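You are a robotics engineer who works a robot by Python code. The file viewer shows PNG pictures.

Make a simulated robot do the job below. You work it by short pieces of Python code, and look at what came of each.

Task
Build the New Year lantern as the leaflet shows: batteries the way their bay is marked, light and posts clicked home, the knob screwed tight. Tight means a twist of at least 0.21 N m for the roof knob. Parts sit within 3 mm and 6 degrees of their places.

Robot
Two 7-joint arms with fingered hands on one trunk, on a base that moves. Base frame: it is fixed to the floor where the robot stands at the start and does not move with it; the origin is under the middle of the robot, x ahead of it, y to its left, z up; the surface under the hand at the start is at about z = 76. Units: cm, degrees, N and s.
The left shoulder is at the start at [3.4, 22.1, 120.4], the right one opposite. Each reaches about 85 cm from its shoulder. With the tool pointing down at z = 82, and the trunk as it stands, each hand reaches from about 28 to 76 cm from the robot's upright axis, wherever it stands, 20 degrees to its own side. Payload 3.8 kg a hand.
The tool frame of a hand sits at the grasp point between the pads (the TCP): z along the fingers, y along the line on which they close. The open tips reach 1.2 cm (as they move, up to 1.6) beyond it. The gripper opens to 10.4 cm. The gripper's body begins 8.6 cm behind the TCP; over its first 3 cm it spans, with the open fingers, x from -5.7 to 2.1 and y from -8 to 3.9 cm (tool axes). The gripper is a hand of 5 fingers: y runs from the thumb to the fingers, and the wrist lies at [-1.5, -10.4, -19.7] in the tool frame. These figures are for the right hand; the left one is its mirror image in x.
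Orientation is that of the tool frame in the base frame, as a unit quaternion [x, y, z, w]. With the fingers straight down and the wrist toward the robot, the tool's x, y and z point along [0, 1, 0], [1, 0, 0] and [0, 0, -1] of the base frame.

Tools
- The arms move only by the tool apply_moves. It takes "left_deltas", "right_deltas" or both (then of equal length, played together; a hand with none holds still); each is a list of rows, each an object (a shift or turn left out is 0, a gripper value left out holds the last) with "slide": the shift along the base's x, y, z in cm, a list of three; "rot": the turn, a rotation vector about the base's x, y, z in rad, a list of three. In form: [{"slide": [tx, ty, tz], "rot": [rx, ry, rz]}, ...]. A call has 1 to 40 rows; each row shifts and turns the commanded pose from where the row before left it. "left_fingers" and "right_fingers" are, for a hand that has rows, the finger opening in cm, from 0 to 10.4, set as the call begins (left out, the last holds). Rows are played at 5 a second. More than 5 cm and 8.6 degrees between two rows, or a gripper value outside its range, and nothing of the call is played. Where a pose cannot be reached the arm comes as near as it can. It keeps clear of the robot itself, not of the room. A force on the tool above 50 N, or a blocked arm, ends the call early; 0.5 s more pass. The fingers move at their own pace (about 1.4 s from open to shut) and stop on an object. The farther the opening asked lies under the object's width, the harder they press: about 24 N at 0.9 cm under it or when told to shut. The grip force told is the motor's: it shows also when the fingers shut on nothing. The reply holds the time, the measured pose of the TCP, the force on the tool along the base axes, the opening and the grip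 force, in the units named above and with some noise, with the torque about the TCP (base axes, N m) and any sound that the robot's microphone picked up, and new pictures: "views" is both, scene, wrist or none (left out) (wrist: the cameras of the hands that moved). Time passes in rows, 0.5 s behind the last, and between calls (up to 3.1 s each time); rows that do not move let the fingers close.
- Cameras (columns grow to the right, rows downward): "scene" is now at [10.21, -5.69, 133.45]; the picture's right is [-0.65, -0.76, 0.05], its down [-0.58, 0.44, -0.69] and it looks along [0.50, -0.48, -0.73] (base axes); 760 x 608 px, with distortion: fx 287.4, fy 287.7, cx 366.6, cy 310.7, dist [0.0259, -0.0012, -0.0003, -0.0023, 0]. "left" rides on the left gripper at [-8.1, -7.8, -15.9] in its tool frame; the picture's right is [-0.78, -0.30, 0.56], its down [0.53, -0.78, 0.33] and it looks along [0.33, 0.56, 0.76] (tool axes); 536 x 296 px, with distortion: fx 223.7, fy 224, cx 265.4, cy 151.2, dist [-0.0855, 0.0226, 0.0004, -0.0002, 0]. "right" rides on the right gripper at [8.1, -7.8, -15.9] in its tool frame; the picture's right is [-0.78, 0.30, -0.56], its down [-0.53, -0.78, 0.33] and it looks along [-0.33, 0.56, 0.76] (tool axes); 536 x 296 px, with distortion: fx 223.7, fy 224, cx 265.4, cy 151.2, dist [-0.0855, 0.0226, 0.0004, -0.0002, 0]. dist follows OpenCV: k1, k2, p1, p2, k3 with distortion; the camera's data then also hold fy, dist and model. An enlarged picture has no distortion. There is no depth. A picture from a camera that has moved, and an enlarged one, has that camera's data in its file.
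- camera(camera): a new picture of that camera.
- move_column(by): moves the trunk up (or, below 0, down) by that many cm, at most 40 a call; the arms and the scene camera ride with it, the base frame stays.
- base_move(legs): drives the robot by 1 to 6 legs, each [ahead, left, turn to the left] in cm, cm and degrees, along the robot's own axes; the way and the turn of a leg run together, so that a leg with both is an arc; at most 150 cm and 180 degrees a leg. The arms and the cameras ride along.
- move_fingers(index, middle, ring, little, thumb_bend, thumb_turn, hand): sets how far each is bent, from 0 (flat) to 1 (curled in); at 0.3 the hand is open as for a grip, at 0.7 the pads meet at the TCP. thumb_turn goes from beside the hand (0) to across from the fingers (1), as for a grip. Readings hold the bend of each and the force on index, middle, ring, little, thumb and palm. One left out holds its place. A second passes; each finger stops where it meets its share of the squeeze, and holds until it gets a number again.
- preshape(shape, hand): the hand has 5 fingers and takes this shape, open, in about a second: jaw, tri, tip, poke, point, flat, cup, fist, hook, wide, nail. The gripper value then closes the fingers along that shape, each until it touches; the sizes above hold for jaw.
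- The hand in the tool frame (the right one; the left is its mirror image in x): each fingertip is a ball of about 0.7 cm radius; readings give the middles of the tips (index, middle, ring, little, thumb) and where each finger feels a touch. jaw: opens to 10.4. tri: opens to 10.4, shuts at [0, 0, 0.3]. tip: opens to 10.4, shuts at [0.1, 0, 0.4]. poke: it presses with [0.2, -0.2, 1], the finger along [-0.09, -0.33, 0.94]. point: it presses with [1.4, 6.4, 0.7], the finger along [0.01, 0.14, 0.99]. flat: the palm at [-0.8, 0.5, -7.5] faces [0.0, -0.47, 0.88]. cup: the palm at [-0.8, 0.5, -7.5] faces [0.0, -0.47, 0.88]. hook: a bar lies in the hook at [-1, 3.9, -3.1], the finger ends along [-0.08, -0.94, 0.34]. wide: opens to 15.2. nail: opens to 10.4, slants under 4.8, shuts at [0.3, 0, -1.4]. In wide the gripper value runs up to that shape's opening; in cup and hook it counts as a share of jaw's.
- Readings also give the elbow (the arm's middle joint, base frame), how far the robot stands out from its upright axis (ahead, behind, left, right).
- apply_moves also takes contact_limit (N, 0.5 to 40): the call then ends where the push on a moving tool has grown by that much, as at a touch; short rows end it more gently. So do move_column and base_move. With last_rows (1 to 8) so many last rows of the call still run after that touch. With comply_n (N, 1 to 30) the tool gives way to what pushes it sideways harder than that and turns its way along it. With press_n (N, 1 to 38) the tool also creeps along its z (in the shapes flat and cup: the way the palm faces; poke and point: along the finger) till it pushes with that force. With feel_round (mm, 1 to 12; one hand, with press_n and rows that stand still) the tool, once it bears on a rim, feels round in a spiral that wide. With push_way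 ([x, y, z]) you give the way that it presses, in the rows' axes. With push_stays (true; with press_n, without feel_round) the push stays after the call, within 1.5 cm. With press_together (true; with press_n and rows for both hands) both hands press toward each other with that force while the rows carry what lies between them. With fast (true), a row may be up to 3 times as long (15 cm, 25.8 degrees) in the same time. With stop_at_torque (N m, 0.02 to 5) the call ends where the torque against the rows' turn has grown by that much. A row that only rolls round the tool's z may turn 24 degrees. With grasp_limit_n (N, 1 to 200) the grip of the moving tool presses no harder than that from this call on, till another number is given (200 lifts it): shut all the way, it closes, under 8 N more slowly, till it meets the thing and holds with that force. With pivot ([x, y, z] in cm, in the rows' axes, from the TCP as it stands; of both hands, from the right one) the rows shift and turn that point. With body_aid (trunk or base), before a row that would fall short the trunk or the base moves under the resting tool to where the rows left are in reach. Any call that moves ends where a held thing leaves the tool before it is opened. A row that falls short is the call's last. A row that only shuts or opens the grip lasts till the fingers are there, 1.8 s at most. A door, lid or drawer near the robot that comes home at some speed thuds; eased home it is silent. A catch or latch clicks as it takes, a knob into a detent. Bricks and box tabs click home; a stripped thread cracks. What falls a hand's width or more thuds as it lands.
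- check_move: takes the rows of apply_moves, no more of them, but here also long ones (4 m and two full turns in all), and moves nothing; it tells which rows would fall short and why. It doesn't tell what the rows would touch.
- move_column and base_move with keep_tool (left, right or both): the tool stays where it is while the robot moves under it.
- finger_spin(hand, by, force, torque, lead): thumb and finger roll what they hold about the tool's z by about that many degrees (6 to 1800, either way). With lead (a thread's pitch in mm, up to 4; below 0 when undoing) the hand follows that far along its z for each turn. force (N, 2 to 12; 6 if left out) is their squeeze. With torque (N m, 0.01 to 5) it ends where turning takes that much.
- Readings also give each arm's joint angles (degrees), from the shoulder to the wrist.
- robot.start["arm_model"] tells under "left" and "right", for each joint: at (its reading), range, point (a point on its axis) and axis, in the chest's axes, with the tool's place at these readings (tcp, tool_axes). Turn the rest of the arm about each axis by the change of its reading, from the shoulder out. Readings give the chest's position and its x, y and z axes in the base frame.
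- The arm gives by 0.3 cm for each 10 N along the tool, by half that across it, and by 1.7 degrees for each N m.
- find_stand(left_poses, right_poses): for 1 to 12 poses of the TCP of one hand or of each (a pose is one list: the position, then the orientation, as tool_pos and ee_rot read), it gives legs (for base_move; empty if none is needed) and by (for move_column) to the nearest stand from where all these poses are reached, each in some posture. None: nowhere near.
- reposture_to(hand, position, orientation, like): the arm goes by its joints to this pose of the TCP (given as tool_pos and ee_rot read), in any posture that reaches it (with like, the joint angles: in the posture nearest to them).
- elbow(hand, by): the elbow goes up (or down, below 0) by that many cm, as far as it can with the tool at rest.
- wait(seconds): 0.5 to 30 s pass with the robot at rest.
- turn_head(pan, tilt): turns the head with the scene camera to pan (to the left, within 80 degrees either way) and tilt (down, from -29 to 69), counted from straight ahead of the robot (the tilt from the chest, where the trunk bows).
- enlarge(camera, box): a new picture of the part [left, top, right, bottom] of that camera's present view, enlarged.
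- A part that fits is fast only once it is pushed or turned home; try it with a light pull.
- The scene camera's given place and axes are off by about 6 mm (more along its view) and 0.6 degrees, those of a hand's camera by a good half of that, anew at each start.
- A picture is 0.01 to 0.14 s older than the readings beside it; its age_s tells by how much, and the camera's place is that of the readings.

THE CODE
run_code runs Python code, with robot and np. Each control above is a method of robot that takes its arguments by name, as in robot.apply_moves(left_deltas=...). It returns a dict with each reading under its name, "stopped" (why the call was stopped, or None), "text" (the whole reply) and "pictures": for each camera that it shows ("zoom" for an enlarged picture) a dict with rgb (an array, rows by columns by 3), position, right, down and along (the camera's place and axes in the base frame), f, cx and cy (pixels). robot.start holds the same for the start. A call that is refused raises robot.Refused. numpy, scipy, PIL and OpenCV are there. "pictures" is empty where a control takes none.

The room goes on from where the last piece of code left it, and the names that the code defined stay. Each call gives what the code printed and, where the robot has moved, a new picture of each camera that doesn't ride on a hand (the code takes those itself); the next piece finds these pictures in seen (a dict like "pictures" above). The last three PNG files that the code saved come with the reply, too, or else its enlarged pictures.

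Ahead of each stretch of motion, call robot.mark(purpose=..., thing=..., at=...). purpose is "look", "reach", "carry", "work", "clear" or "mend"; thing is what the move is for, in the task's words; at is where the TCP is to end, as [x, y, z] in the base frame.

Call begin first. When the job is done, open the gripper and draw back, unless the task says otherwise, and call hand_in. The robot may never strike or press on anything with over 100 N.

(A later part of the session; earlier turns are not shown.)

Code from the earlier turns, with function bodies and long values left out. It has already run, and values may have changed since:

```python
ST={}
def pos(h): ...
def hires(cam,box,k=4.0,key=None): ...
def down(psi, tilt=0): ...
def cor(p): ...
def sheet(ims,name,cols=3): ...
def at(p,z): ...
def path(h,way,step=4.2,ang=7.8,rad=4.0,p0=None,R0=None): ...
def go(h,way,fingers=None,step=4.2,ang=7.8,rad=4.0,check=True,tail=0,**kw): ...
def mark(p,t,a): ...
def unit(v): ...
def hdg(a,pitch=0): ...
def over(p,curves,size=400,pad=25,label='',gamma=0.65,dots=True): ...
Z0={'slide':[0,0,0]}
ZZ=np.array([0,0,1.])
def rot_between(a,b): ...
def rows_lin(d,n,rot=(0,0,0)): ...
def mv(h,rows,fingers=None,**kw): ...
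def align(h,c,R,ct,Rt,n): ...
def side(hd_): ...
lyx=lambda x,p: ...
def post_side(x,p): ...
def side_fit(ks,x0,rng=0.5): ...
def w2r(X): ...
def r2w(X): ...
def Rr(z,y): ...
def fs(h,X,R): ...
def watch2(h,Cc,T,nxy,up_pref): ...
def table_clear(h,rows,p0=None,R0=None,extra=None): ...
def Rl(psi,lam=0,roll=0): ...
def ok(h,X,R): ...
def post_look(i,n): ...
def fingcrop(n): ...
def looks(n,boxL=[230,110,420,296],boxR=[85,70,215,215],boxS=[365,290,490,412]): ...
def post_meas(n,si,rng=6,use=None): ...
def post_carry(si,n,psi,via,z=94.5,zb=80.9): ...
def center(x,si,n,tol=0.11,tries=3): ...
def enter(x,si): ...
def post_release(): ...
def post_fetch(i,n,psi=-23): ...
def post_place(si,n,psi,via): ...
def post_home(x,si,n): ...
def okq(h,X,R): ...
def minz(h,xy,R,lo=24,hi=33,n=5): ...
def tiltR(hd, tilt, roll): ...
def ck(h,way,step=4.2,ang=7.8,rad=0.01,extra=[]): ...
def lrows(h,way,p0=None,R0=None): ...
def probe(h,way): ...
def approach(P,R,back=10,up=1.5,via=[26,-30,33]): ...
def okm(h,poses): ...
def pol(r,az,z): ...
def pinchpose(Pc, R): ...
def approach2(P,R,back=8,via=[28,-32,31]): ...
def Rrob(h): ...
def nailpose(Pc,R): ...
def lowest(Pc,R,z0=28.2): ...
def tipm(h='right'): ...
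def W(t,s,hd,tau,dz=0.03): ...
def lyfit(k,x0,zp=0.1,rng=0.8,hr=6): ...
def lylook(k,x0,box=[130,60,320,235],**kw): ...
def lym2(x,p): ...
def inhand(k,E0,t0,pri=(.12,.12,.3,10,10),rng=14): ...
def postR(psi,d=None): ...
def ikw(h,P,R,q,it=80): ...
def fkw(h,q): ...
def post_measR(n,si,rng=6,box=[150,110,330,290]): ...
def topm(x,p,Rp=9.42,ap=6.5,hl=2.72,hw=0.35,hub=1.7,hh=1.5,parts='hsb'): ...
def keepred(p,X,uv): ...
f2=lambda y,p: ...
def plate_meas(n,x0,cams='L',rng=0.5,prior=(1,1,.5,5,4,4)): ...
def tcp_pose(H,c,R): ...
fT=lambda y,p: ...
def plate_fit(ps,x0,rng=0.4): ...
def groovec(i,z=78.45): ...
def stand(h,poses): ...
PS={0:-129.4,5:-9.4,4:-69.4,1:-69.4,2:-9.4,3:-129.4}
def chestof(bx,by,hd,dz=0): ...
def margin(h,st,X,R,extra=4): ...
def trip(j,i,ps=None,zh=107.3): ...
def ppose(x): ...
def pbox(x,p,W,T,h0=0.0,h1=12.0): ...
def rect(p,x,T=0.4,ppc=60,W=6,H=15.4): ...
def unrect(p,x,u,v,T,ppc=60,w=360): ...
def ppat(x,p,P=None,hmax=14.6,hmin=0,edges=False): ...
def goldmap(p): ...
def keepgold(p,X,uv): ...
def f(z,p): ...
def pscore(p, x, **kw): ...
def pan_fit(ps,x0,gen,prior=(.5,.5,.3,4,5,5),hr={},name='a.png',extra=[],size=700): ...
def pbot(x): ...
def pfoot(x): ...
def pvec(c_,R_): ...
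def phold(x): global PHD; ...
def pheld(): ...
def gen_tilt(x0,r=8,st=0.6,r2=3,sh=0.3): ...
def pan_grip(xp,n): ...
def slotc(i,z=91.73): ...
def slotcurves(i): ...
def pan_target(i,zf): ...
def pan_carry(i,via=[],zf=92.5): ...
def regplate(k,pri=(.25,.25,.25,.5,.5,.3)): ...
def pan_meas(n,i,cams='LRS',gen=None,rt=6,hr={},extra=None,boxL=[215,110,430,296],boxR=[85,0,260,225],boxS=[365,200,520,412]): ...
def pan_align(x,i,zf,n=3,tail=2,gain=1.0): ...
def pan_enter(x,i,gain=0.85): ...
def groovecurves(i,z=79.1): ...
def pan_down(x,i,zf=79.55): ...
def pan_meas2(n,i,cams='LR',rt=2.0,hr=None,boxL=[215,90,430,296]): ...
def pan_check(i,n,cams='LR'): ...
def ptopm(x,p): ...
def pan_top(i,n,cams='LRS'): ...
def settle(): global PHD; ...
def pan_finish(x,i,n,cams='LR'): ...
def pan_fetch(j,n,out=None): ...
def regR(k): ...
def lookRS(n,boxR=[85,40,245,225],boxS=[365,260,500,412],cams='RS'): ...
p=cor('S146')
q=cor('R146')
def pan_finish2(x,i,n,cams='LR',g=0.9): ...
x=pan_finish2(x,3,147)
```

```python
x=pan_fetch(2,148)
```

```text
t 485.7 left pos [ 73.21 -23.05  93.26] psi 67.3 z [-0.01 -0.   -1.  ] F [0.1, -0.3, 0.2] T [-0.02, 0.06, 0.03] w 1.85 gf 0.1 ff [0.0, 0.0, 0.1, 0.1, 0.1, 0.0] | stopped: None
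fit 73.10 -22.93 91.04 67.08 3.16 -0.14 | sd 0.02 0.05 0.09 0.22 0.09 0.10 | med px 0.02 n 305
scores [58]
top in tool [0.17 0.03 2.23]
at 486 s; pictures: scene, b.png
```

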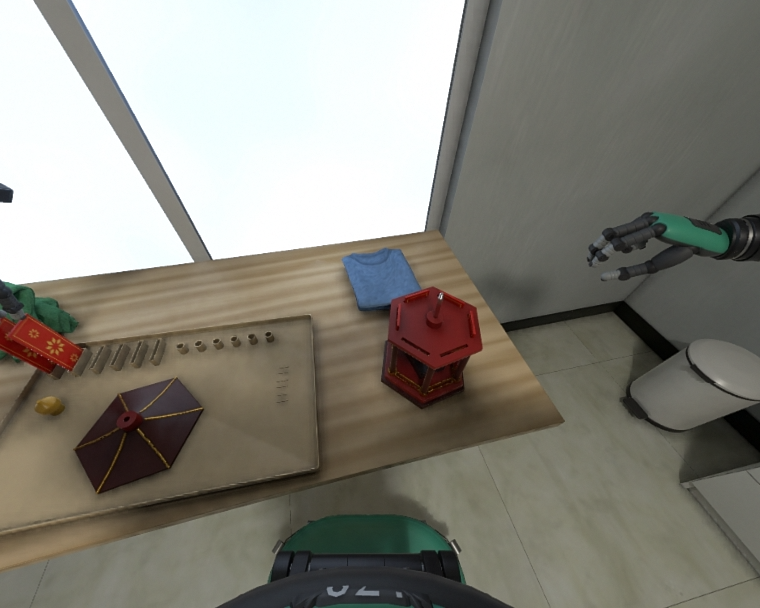

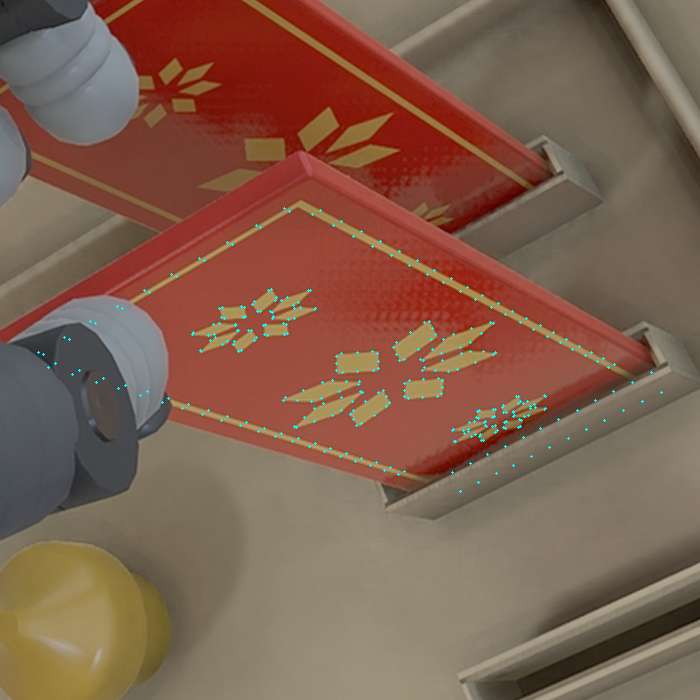

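```python
x=pan_grip(x,148)
settle()
i=2
Pt,Rt=tcp_pose(PHD,*pan_target(i,92.5));p=pos('left');up=ppose(pheld())[1].apply(ZZ);d=PS[i]-67
way=[(p+up*2.4,None),(p+up*4.5+hdg(-113)*2.5,None),(np.array([57,-52,102.]),down(67+d*0.4)),(np.array([44,-69,108.2]),down(67+d*0.75)),(np.array([30,-79,108.2]),down(67+d*.96)),(at(Pt,Pt[2]+0.9),Rt),(Pt,None)]
rows=path('left',way,3.8,7.5,4);print(len(rows))
P=p+np.cumsum([r['slide'] for r in rows],0);print(np.round(np.c_[P,np.hypot(P[:,0]-33.3,P[:,1]+85.7)],1)[-12:])
print(robot.check_move(left_deltas=rows)['text'].split('\n')[0])
```

```text
t 487.1 left pos [ 72.99 -22.91  90.69] psi 67.2 z [-0.01 -0.   -1.  ] F [0.2, 0.4, -0.1] T [-0.07, 0.01, -0.03] w 1.85 gf 0.0 ff [0.1, 0.1, 0.1, 0.1, 0.0, 0.0] | stopped: None
t 489.1 left pos [ 72.99 -22.91  90.71] psi 67.2 z [-0. -0. -1.] F [0.0, 0.0, -0.6] T [0.0, -0.01, 0.02] w 0.08 gf 8.7 ff [4.3, 3.6, 0.0, 0.1, 7.9, 0.1] | stopped: None
[[-0.79, 0.07, 0.36], [0.91, -0.03, 0.31], None, None, [0.03, -0.38, 0.36]] [[-0.77, 0.52, 0.4], [0.78, 0.54, 0.28], [2.52, -0.58, -6.38], [3.57, -0.74, -6.83], [0.04, -0.99, 0.25]]
fit 72.99 -23.19 91.01 66.18 1.85 -0.30 | sd 0.02 0.04 0.08 0.21 0.09 0.10 | med px 0.23 n 288
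scores [56]
top in tool [ 0.   -0.27 -0.25] foot in tool [-0.1  -0.71 14.24] normal [-0.02  1.    0.03]
24
[[ 51.7 -59.  104.5  32.4]
 [ 49.5 -61.8 105.6  28.9]
 [ 47.3 -64.6 106.6  25.3]
 [ 45.1 -67.4 107.6  21.8]
 [ 42.5 -69.9 108.1  18.3]
 [ 39.6 -72.1 108.2  15. ]
 [ 36.6 -74.3 108.2  11.9]
 [ 33.6 -76.4 108.2   9.3]
 [ 30.7 -78.8 108.2   7.4]
 [ 28.7 -81.7 108.    6.1]
 [ 27.4 -84.3 107.7   6.1]
 [ 27.2 -84.7 106.8   6.2]]
every row is in reach
at 489 s; pictures: scene, a.png
```

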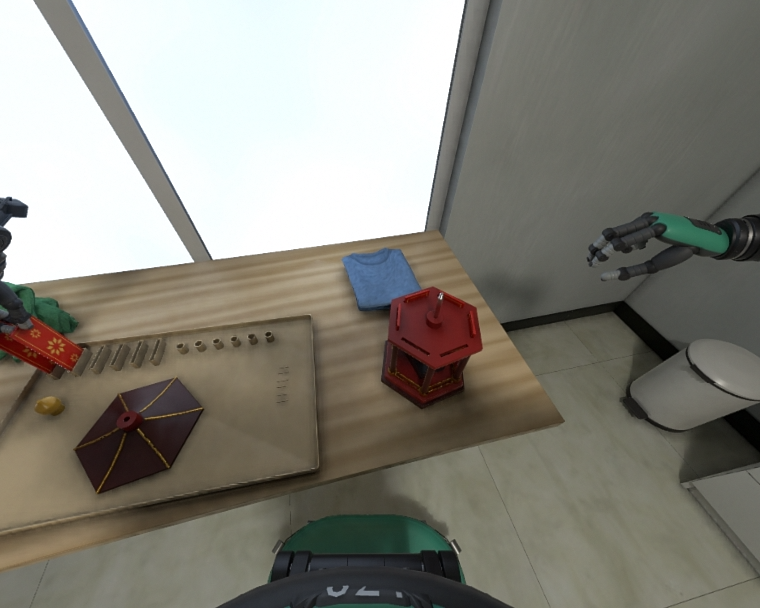

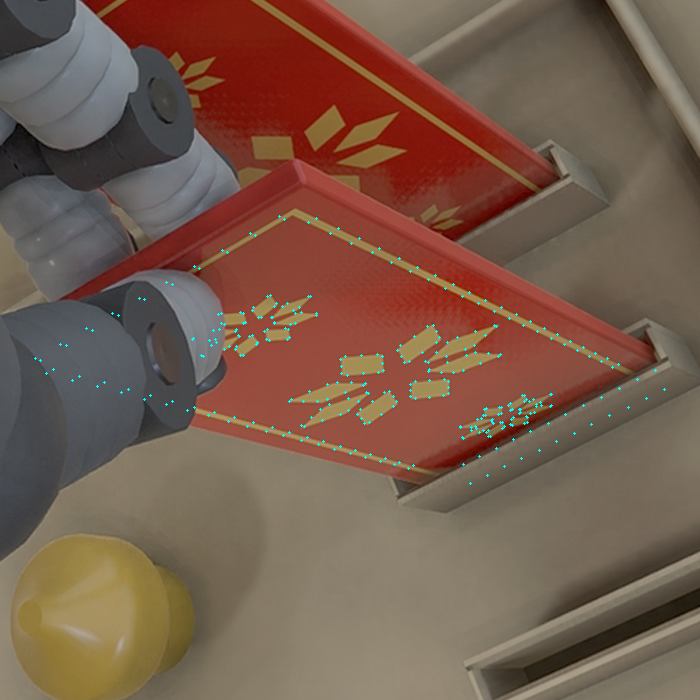

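```python
mark('carry','panel',at(Pt,93))
r=go('left',way,step=3.8,ang=7.5,rad=4,tail=1);print(ST['left_touch'],ST['left_joint angles'])
if not r['stopped']: x=pan_meas(149,2,cams='LR')
```

```text
t 494.4 left pos [ 27.15 -84.75 106.94] psi -7.0 z [ 0.08 -0.01 -1.  ] F [0.7, 0.0, -1.3] T [0.0, 0.0, 0.02] w 0.02 gf 9.2 ff [3.8, 4.3, 0.1, 0.0, 7.9, 0.0] | stopped: None
[[-0.87, -0.11, 0.4], [0.9, -0.03, 0.21], None, None, [0.03, -0.44, 0.39]] [116.3, -10.4, -96.6, 90.3, 76.5, -103.2, 121.8]
L149 regplate fit -0.05 0.10 0.04 0.23 -0.04 -0.05 | sd 0.17 0.15 0.10 0.08 0.10 0.07 | med px 0.48 n 205
R149 regR fit -0.01 -0.24 0.05 0.24 0.03 -0.15 | sd 0.07 0.07 0.07 0.06 0.07 0.07 | med px 0.25 n 105
fit 27.01 -84.82 106.88 -10.69 0.76 0.03 | sd 0.01 0.01 0.01 0.11 0.05 0.09 | med px 0.26 n 621
scores [57, 59]
top in tool [-0.01 -0.22 -0.2 ] foot in tool [-0.05 -1.56 14.24] normal [-0.07  0.99  0.09]
foot-slot: out 0.05 along 0.13 z 92.38 | yaw -1.21 tilt 0.76 0.03
at 494 s; pictures: scene, a.png
```

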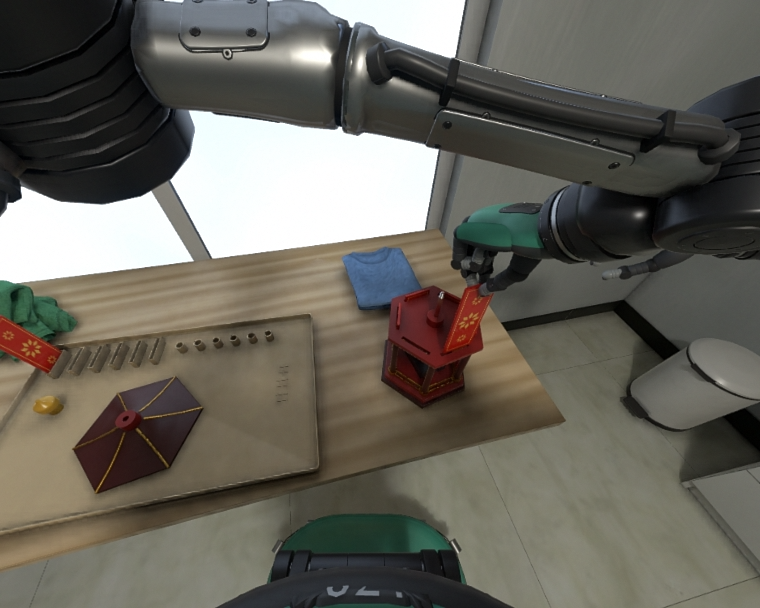

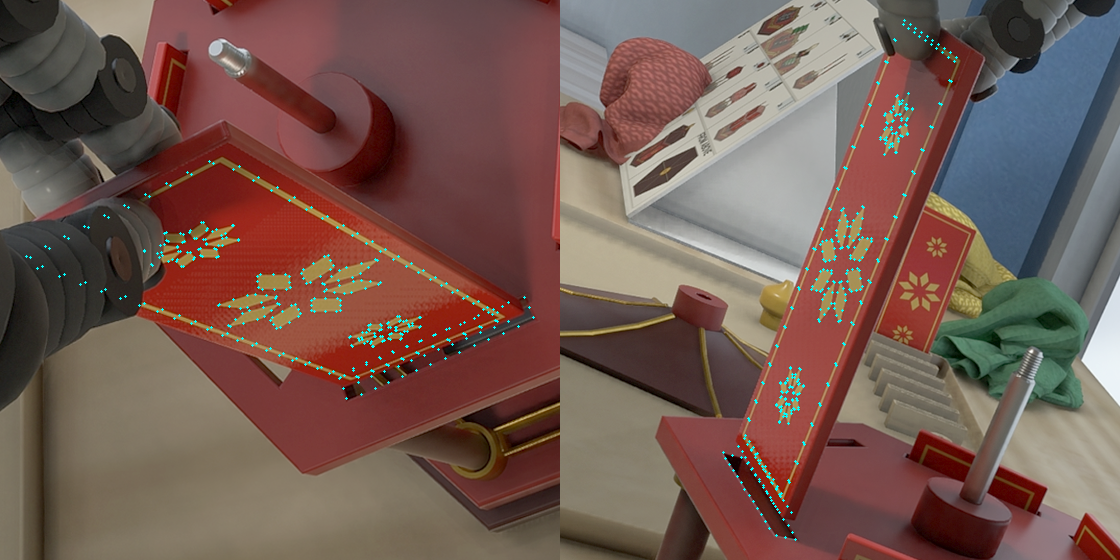

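```python
c_,R_=ppose(x);ct,Rt=pan_target(2,91.95)
rows=align('left',c_,R_,ct,Rt,2)+rows_lin([0,0,-0.5],3)+rows_lin([0,0,-0.7],2)
r=mv('left',rows,contact_limit=2)
x=pan_meas(150,2,cams='LR',rt=1.6,hr={'left':dict(hmax=13.2),'right':dict(hmax=13.2)})
```

```text
t 496.0 left pos [ 26.93 -84.59 106.18] psi -5.6 z [ 0.09 -0.01 -1.  ] F [0.0, -0.2, 2.0] T [-0.02, -0.01, 0.01] w 0.03 gf 8.9 ff [3.9, 4.1, 0.0, 0.0, 8.0, 0.1] | stopped: stopped in row 6 (left hand): the force on the tool changed by as much as was asked; the commanded pose now lies on the row's line, as far along as the tool got
   > stopped in row 6 (left hand): the force on the tool changed by as much as was asked; the commanded pose now lies on the row's line, as far along as the tool got
L150 regplate fit 0.02 0.12 -0.01 0.18 -0.07 -0.10 | sd 0.16 0.16 0.10 0.08 0.10 0.08 | med px 0.48 n 198
R150 regR fit -0.05 -0.16 0.04 0.28 0.10 -0.02 | sd 0.07 0.07 0.07 0.06 0.06 0.07 | med px 0.24 n 103
fit 26.78 -84.69 106.26 -8.63 0.23 0.16 | sd 0.01 0.01 0.01 0.11 0.05 0.08 | med px 0.25 n 601
scores [58, 58]
top in tool [-0.04 -0.22 -0.22] foot in tool [ 0.03 -1.55 14.22] normal [-0.05  0.99  0.09]
foot-slot: out 0.17 along 0.01 z 91.76 | yaw 0.85 tilt 0.23 0.16
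at 496 s; pictures: scene, a.png
```

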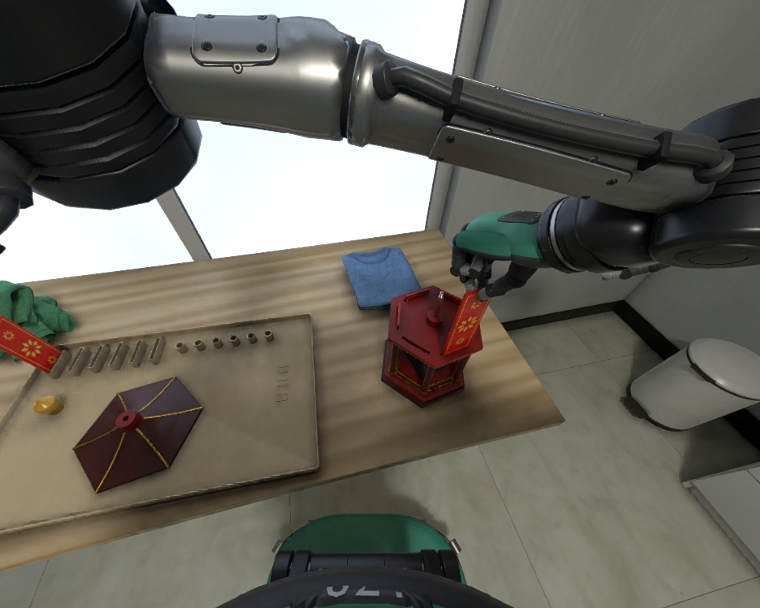

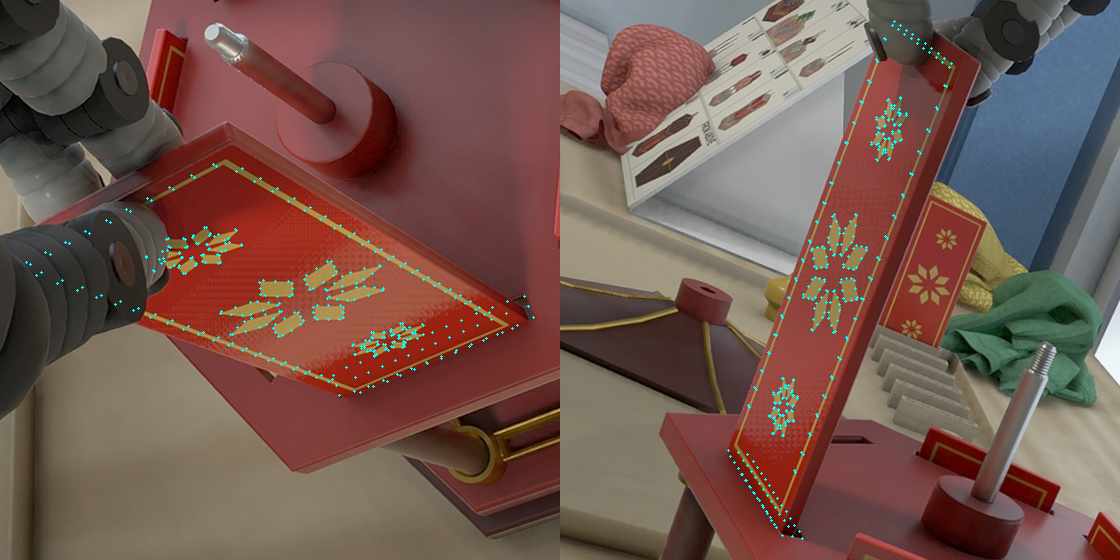

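```python
f=pfoot(x);e=at(slotc(2)-f,0)*0.95
rows=[{'slide':[0,0,0.2],'rot':[0,0,-0.008]}]+rows_lin(e,2)+rows_lin([0,0,-0.5],4)+rows_lin([0,0,-0.7],2)
r=mv('left',rows,contact_limit=3.2)
x=pan_meas(151,2,cams='LR',rt=1.6,hr={'left':dict(hmax=13.2),'right':dict(hmax=13.2)})
```

```text
t 498.3 left pos [ 27.09 -84.69 105.27] psi -6.1 z [ 0.09 -0.01 -1.  ] F [-0.7, 0.3, -0.1] T [-0.02, -0.03, -0.01] w 0.02 gf 9.3 ff [3.8, 4.0, 0.0, 0.0, 7.9, 0.0] | stopped: None
L151 regplate fit 0.05 0.09 0.02 0.17 -0.15 -0.12 | sd 0.16 0.14 0.10 0.07 0.09 0.07 | med px 0.34 n 192
R151 regR fit -0.06 -0.16 0.03 0.27 0.11 -0.02 | sd 0.07 0.07 0.07 0.06 0.07 0.07 | med px 0.35 n 100
fit 26.90 -84.67 105.32 -9.13 0.18 0.04 | sd 0.01 0.01 0.01 0.11 0.05 0.08 | med px 0.25 n 600
scores [57, 57]
top in tool [-0.02 -0.23 -0.18] foot in tool [-0.02 -1.53 14.26] normal [-0.05  0.99  0.09]
foot-slot: out 0.04 along -0.00 z 90.82 | yaw 0.35 tilt 0.18 0.04
at 498 s; pictures: scene, a.png
```

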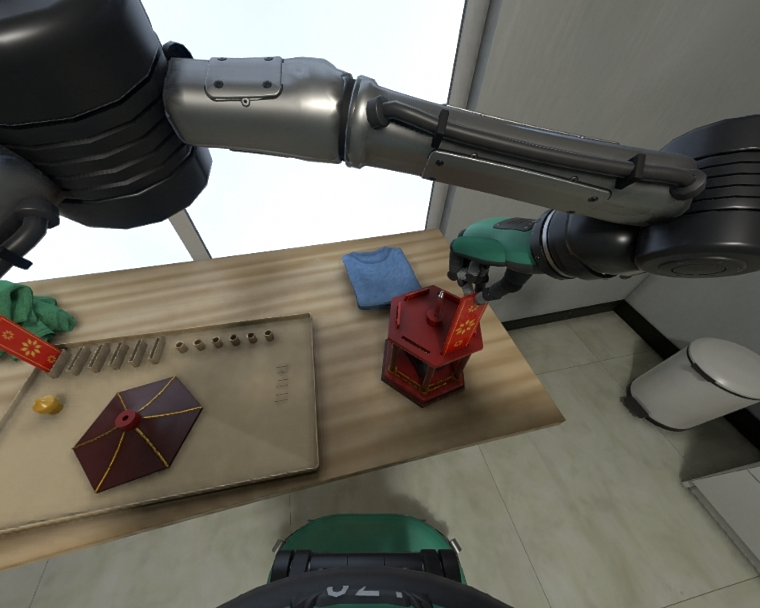

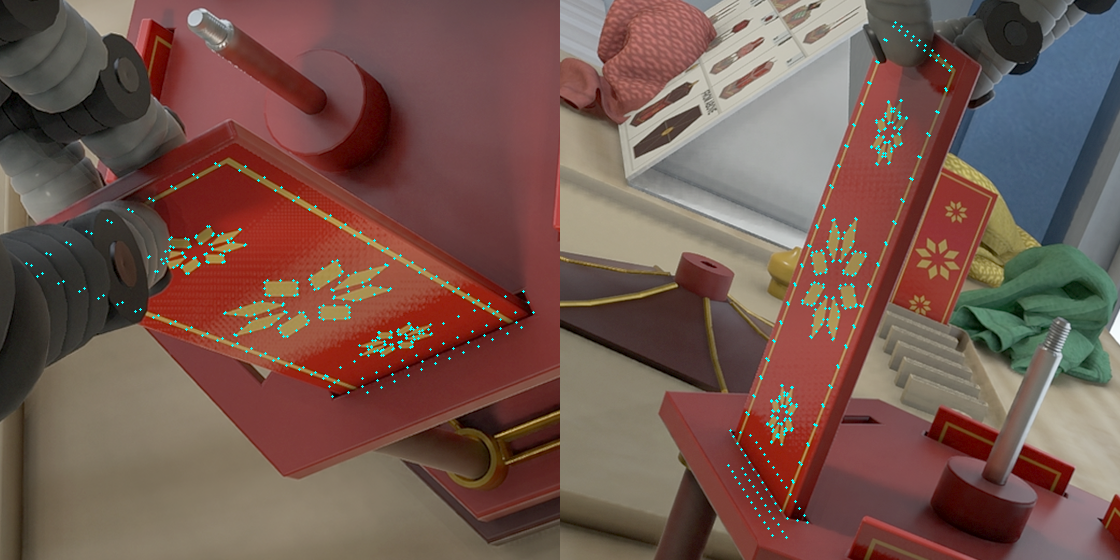

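```python
r=pan_down(x,2)
x=pan_meas2(152,2,cams='LRS')
```

```text
t 503.5 left pos [ 27.03 -84.55  93.87] psi -6.2 z [ 0.09 -0.01 -0.99] F [-0.1, 0.3, -0.3] T [-0.01, 0.05, 0.03] w 0.02 gf 9.0 ff [3.8, 4.1, 0.0, 0.0, 7.8, 0.0] | stopped: None
L152 regplate fit -0.01 0.04 0.02 0.04 -0.10 -0.13 | sd 0.14 0.15 0.10 0.03 0.06 0.07 | med px 0.49 n 145
R152 regR fit -0.03 -0.15 0.02 0.27 0.09 -0.02 | sd 0.07 0.07 0.07 0.06 0.07 0.07 | med px 0.29 n 97
fit 26.93 -84.70 93.93 -9.09 -0.17 0.18 | sd 0.01 0.01 0.01 0.12 0.05 0.09 | med px 0.25 n 668
scores [38, 42, 29]
top in tool [-0.06 -0.26 -0.24] foot in tool [ 0.02 -1.6  14.19] normal [-0.05  0.99  0.09]
foot-groove: out -0.15 along 0.01 z 79.43 | in slot out -0.05 along 0.02 | yaw 0.31
at 504 s; pictures: scene, a.png
```

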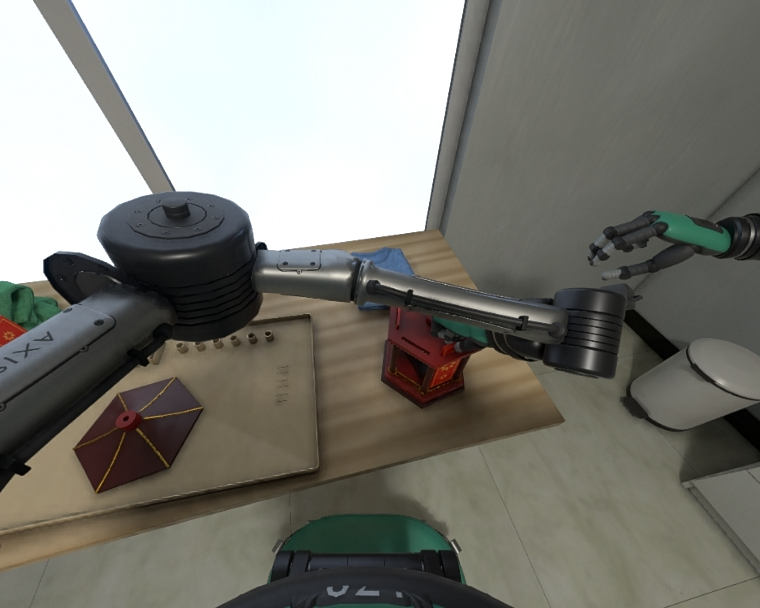

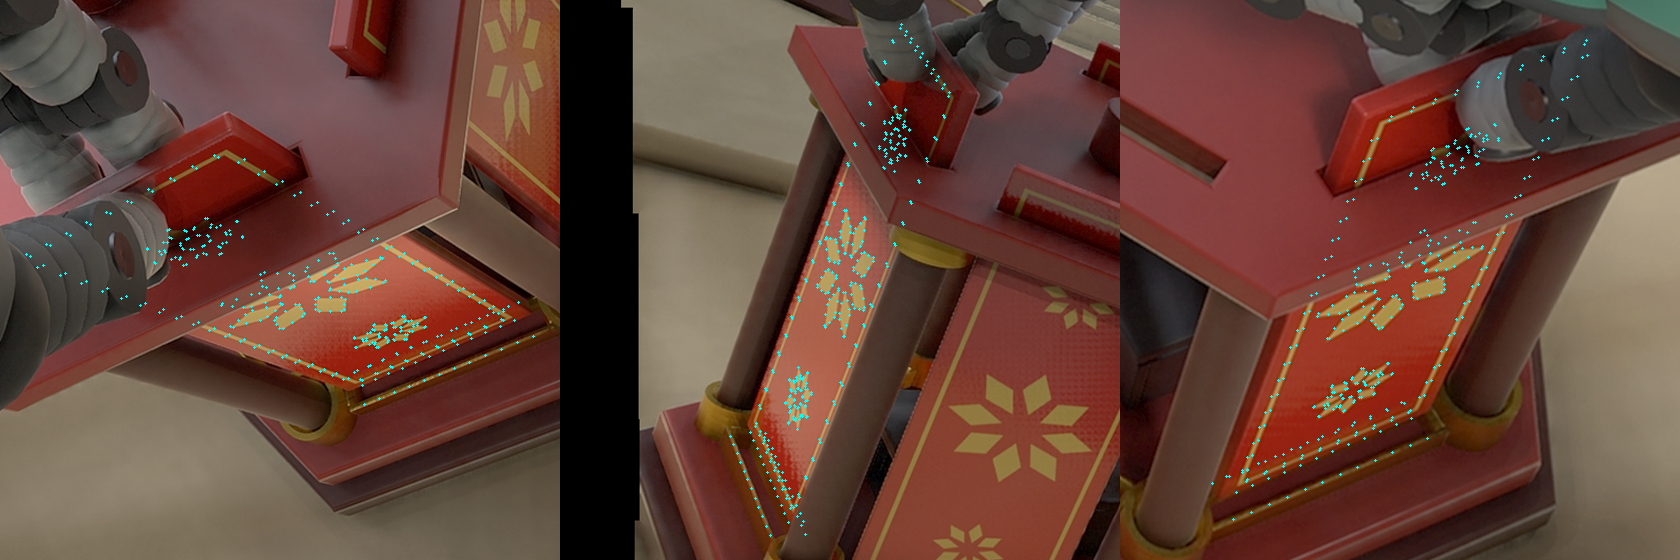

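```python
x=pan_finish2(x,2,153,cams='LRS',g=0.8)
```

```text
shift [-0.01  0.01 -0.  ] turn [0.07 0.46 0.  ]
t 505.0 left pos [ 27.01 -84.57  93.29] psi -6.1 z [ 0.09 -0.01 -1.  ] F [-0.9, -0.4, 0.3] T [0.02, -0.03, 0.01] w 0.02 gf 8.7 ff [3.9, 3.9, 0.1, 0.0, 7.9, 0.0] | stopped: None
foot now ~79.01
t 507.0 left pos [ 26.96 -84.62  94.78] psi -6.1 z [ 0.09 -0.01 -1.  ] F [0.6, -0.8, 0.2] T [-0.02, 0.01, -0.03] w 1.69 gf 0.0 ff [0.0, 0.1, 0.0, 0.0, 0.0, 0.0] | stopped: None
L153 regplate fit -0.09 0.01 -0.05 0.05 -0.08 -0.12 | sd 0.13 0.15 0.10 0.04 0.06 0.07 | med px 0.48 n 145
R153 regR fit -0.03 -0.15 0.03 0.27 0.09 -0.03 | sd 0.07 0.07 0.07 0.06 0.06 0.07 | med px 0.28 n 96
fit 26.89 -84.59 92.96 -9.58 0.04 0.05 | sd 0.01 0.02 0.01 0.13 0.05 0.11 | med px 0.46 n 709
scores [37, 41, 33]
SEAT side 2: out -0.05 along -0.05 foot z 78.46 top z 92.96
at 507 s; pictures: scene, a.png
```

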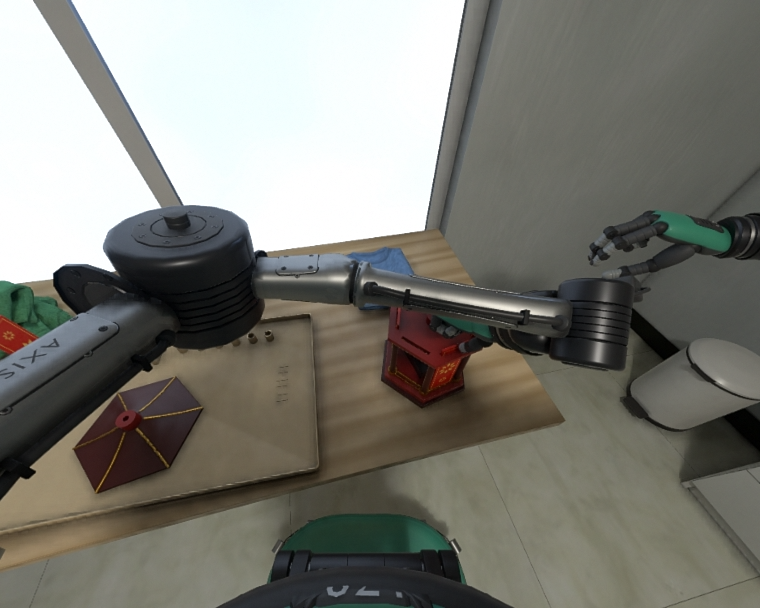

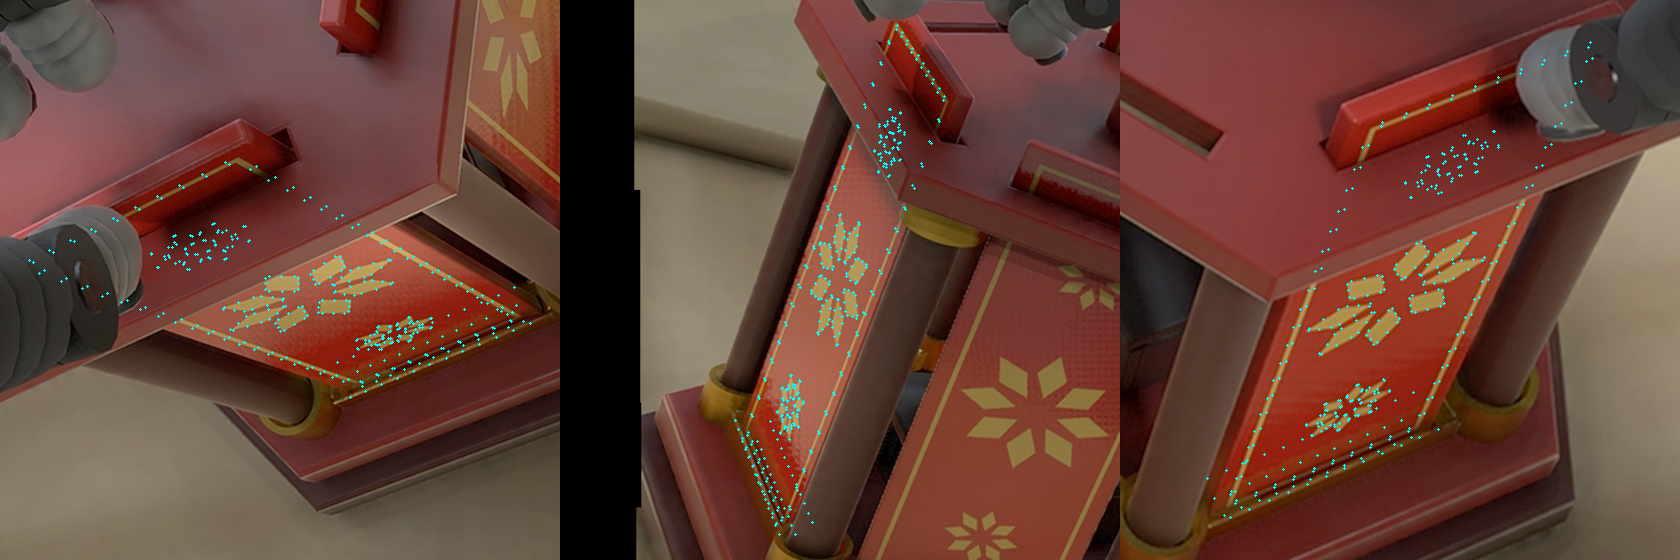

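```python
x=pan_fetch(1,154)
```

```text
t 512.2 left pos [ 74.42 -19.52  93.37] psi 67.0 z [-0. -0. -1.] F [-0.3, 0.3, 0.6] T [0.02, 0.02, 0.0] w 1.69 gf 0.1 ff [0.0, 0.0, 0.0, 0.1, 0.1, 0.0] | stopped: None
fit 74.51 -19.39 91.08 67.19 2.69 -0.19 | sd 0.02 0.05 0.09 0.22 0.09 0.10 | med px 0.04 n 307
scores [58]
top in tool [0.03 0.09 2.33]
at 512 s; pictures: scene, b.png
```

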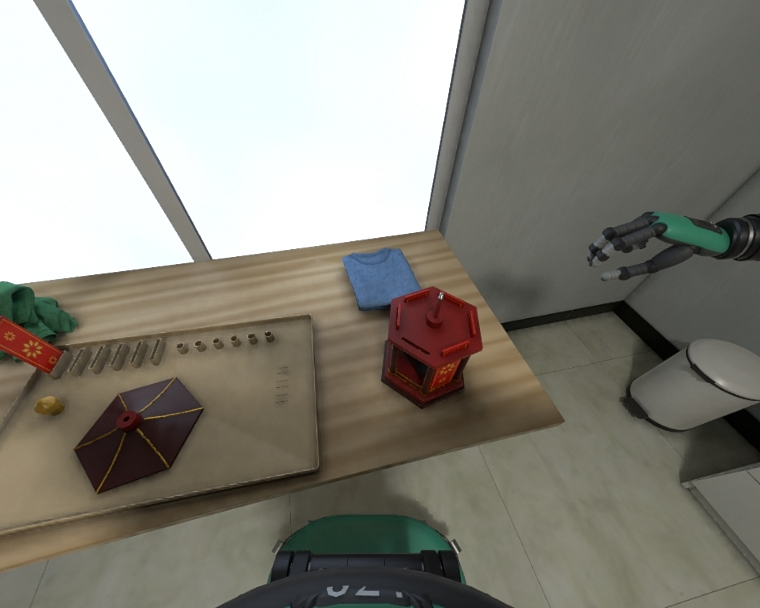

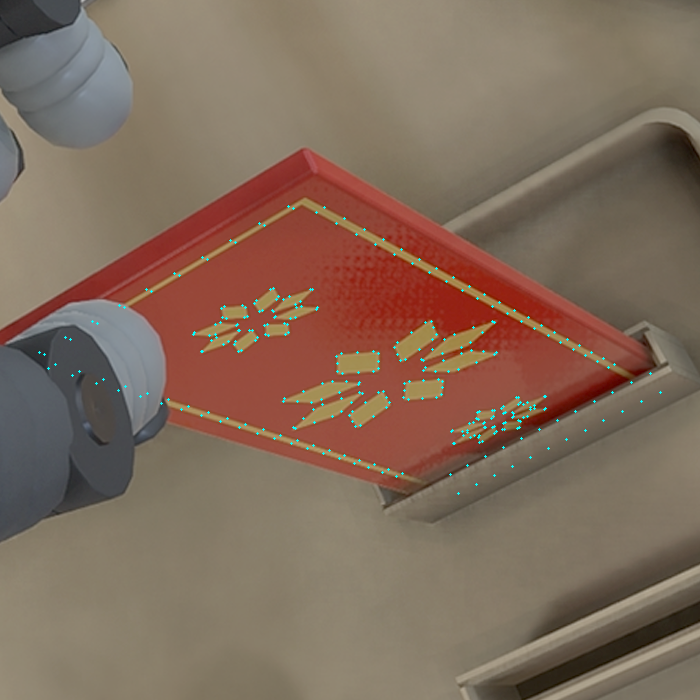

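```python
hires('left',[0,100,536,296],3,'L154w')
x=pan_grip(x,154)
settle()
i=1
Pt,Rt=tcp_pose(PHD,*pan_target(i,92.5));p=pos('left');up=ppose(pheld())[1].apply(ZZ);d=PS[i]-67
way=[(p+up*2.4,None),(p+up*4.5+hdg(-113)*2.5,None),(np.array([57,-50,102.]),down(67+d*0.42)),(np.array([41,-68,108.2]),down(67+d*0.8)),(at(Pt,Pt[2]+0.9),Rt),(Pt,None)]
mark('carry','panel',at(Pt,93))
r=go('left',way,step=3.8,ang=7.5,rad=4,tail=1);print(ST['left_touch'],ST['left_joint angles'])
if not r['stopped']: x=pan_meas(155,1,cams='LRS')
```

```text
t 513.7 left pos [ 74.51 -19.49  90.96] psi 67.0 z [ 0. -0. -1.] F [0.3, 0.3, 0.8] T [0.0, 0.01, -0.01] w 1.69 gf 0.1 ff [0.0, 0.0, 0.0, 0.0, 0.0, 0.0] | stopped: None
t 515.4 left pos [ 74.52 -19.5   90.98] psi 67.2 z [ 0. -0. -1.] F [-0.1, -0.5, 0.2] T [-0.01, 0.02, 0.03] w 0.0 gf 9.0 ff [6.4, 2.7, 0.0, 0.0, 8.9, 0.0] | stopped: None
[[-0.68, -0.07, 0.42], [0.94, 0.04, 0.29], None, None, [0.03, -0.49, 0.31]] [[-0.74, 0.42, 0.43], [0.93, 0.45, 0.45], [2.42, -0.73, -6.17], [3.6, -0.68, -6.67], [-0.05, -1.05, 0.28]]
fit 74.41 -19.73 91.05 66.15 1.66 -0.32 | sd 0.02 0.04 0.08 0.21 0.09 0.10 | med px 0.09 n 286
scores [56]
top in tool [ 0.01 -0.29 -0.17] foot in tool [-0.02 -0.7  14.33] normal [-0.02  1.    0.03]
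t 520.6 left pos [ 30.79 -79.82 107.01] psi -66.8 z [ 0.03 -0.07 -1.  ] F [0.1, -0.2, -0.2] T [0.03, -0.02, 0.0] w 0.0 gf 8.9 ff [5.5, 3.9, 0.1, 0.0, 9.3, 0.1] | stopped: None
[[-0.87, -0.2, 0.36], [0.96, 0.09, 0.41], None, None, [-0.17, -0.49, 0.39]] [117.4, 25.1, -100.1, 119.9, 68.4, -61.1, 70.5]
L155 regplate fit 0.03 0.02 0.07 0.11 -0.15 0.07 | sd 0.15 0.16 0.10 0.09 0.09 0.07 | med px 0.29 n 208
R155 regR fit -0.03 -0.17 0.03 0.27 0.09 -0.02 | sd 0.07 0.07 0.07 0.06 0.07 0.07 | med px 0.30 n 96
fit 30.76 -79.63 106.97 -74.50 -0.46 0.33 | sd 0.01 0.01 0.01 0.14 0.05 0.05 | med px 0.27 n 824
scores [55, 39, 71]
top in tool [-0.07 -0.29 -0.13] foot in tool [-0.09 -1.25 14.33] normal [-0.14  0.99  0.07]
foot-slot: out -0.01 along 0.16 z 92.47 | yaw -5.02 tilt -0.46 0.33
at 521 s; pictures: scene, a.png
```

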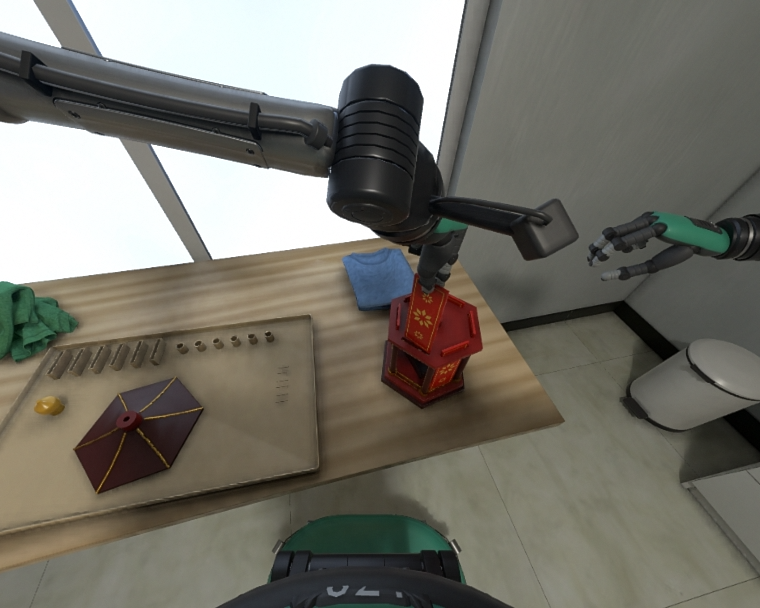

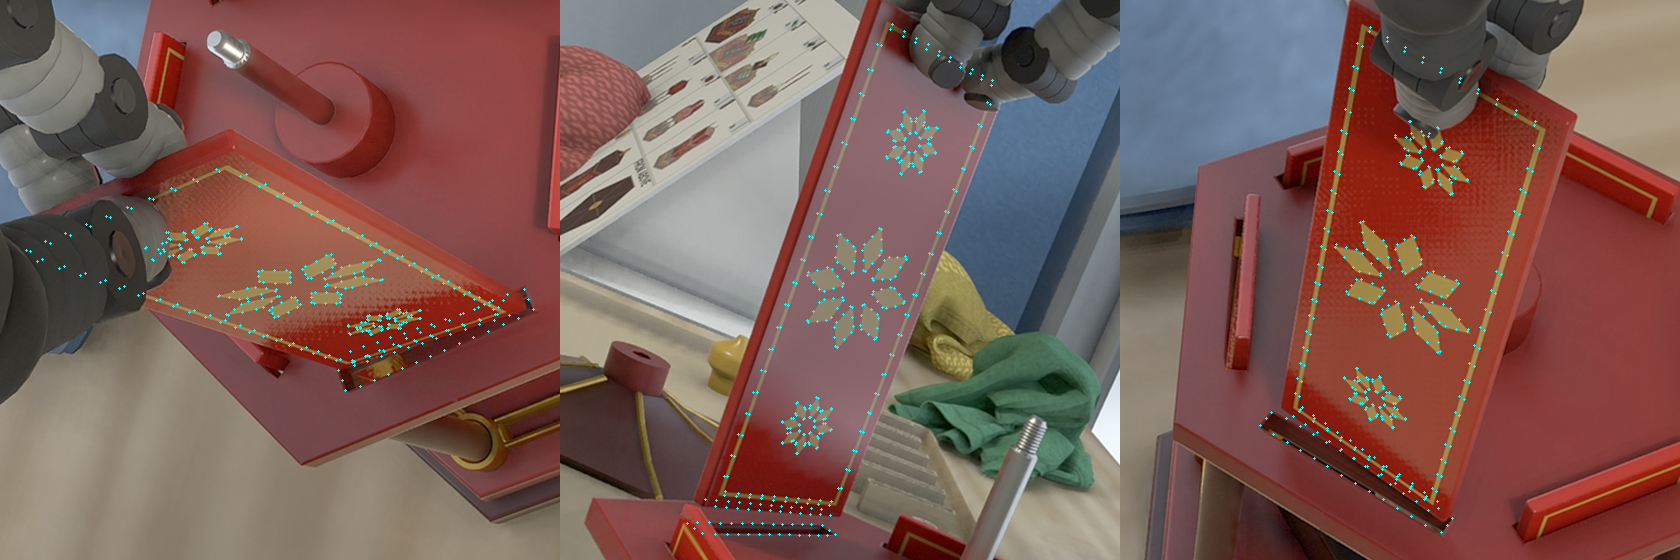

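```python
pan_align(x,1,92.0)
x=pan_meas(156,1,cams='LRS',rt=1.6)
```

```text
t 521.7 left pos [ 31.06 -79.96 106.48] psi -61.6 z [ 0.03 -0.06 -1.  ] F [0.3, -0.5, -0.1] T [0.02, -0.01, 0.02] w 0.0 gf 8.9 ff [5.6, 4.2, 0.0, 0.0, 10.0, 0.0] | stopped: None
L156 regplate fit 0.06 0.06 0.02 0.19 -0.13 -0.04 | sd 0.16 0.16 0.10 0.08 0.09 0.07 | med px 0.27 n 199
R156 regR fit -0.04 -0.15 0.03 0.28 0.10 -0.02 | sd 0.07 0.07 0.07 0.06 0.07 0.07 | med px 0.34 n 97
fit 31.07 -79.89 106.40 -62.01 2.46 -0.15 | sd 0.01 0.01 0.01 0.15 0.05 0.05 | med px 0.25 n 736
scores [64, 25, 74]
top in tool [-0.15 -0.12 -0.11] foot in tool [-0.16 -1.72 14.3 ] normal [-0.    0.99  0.11]
foot-slot: out 0.37 along 0.16 z 91.91 | yaw 7.47 tilt 2.46 -0.15
at 522 s; pictures: scene, a.png
```

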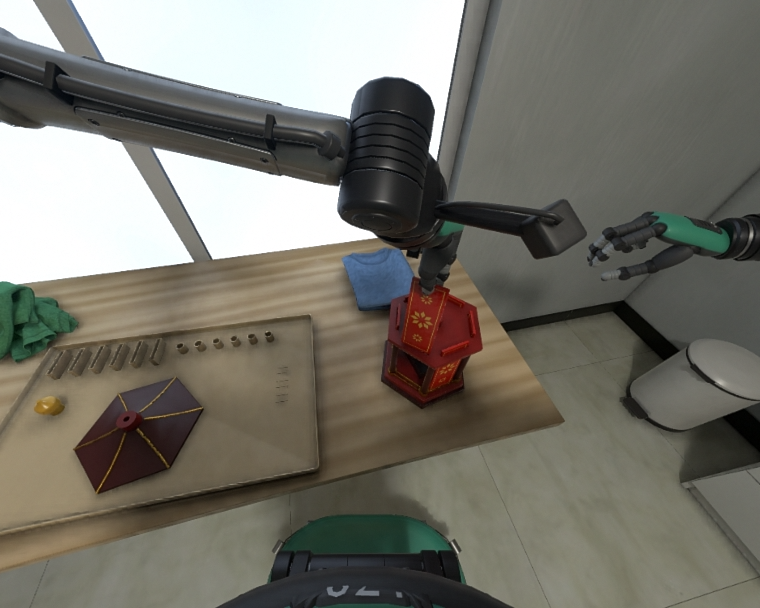

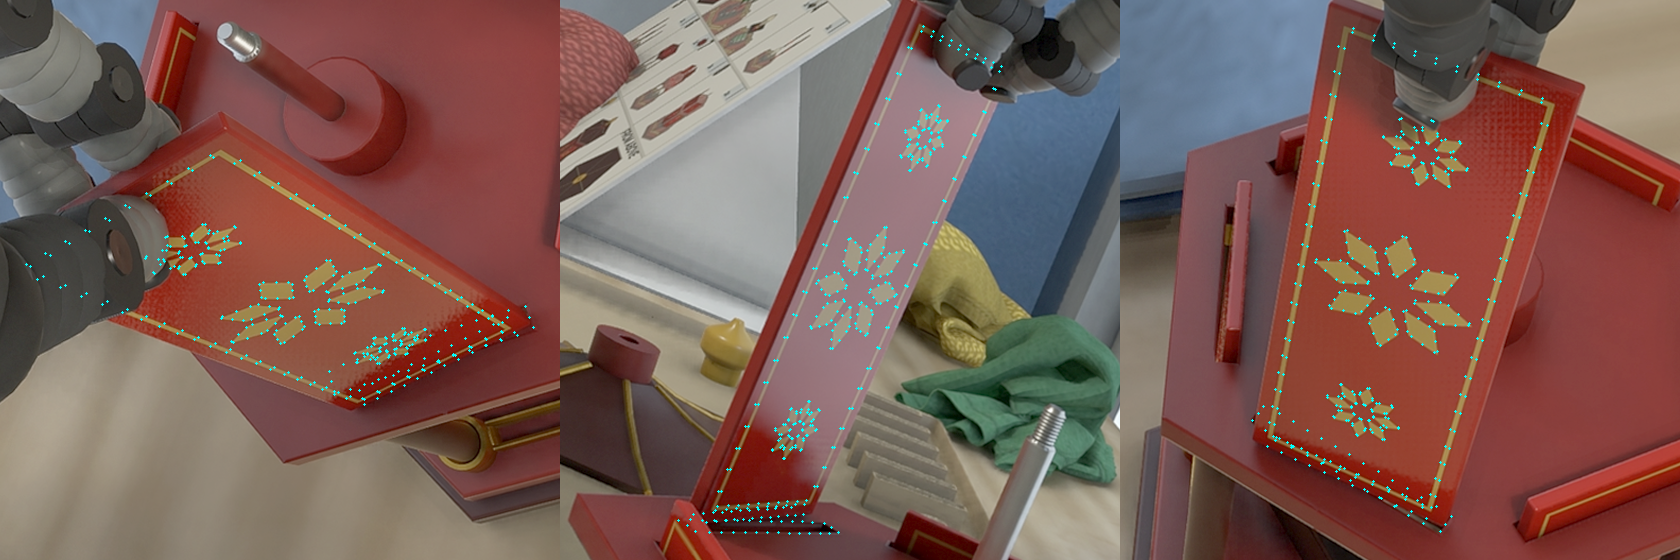

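```python
x=pan_meas(157,1,cams='LRS',rt=2.4);print(ST['left_touch'],ST['left_fingertips'])
```

```text
L157 regplate fit 0.07 0.05 0.02 0.19 -0.14 -0.04 | sd 0.16 0.16 0.10 0.08 0.09 0.07 | med px 0.27 n 199
R157 regR fit -0.04 -0.15 0.03 0.28 0.10 -0.02 | sd 0.07 0.07 0.07 0.06 0.07 0.07 | med px 0.34 n 96
fit 31.07 -79.89 106.40 -62.02 2.46 -0.15 | sd 0.01 0.01 0.01 0.15 0.05 0.05 | med px 0.25 n 736
scores [64, 26, 74]
top in tool [-0.14 -0.12 -0.11] foot in tool [-0.16 -1.72 14.3 ] normal [-0.    0.99  0.11]
foot-slot: out 0.37 along 0.16 z 91.91 | yaw 7.46 tilt 2.46 -0.15
[[-0.96, 0.1, 0.39], [0.81, 0.1, 0.34], None, None, [-0.2, -0.35, 0.39]] [[-0.98, 0.43, 0.44], [0.79, 0.67, 0.39], [2.52, -0.4, -6.45], [3.67, -0.48, -6.96], [-0.17, -0.91, 0.32]]
at 522 s; pictures: a.png
```

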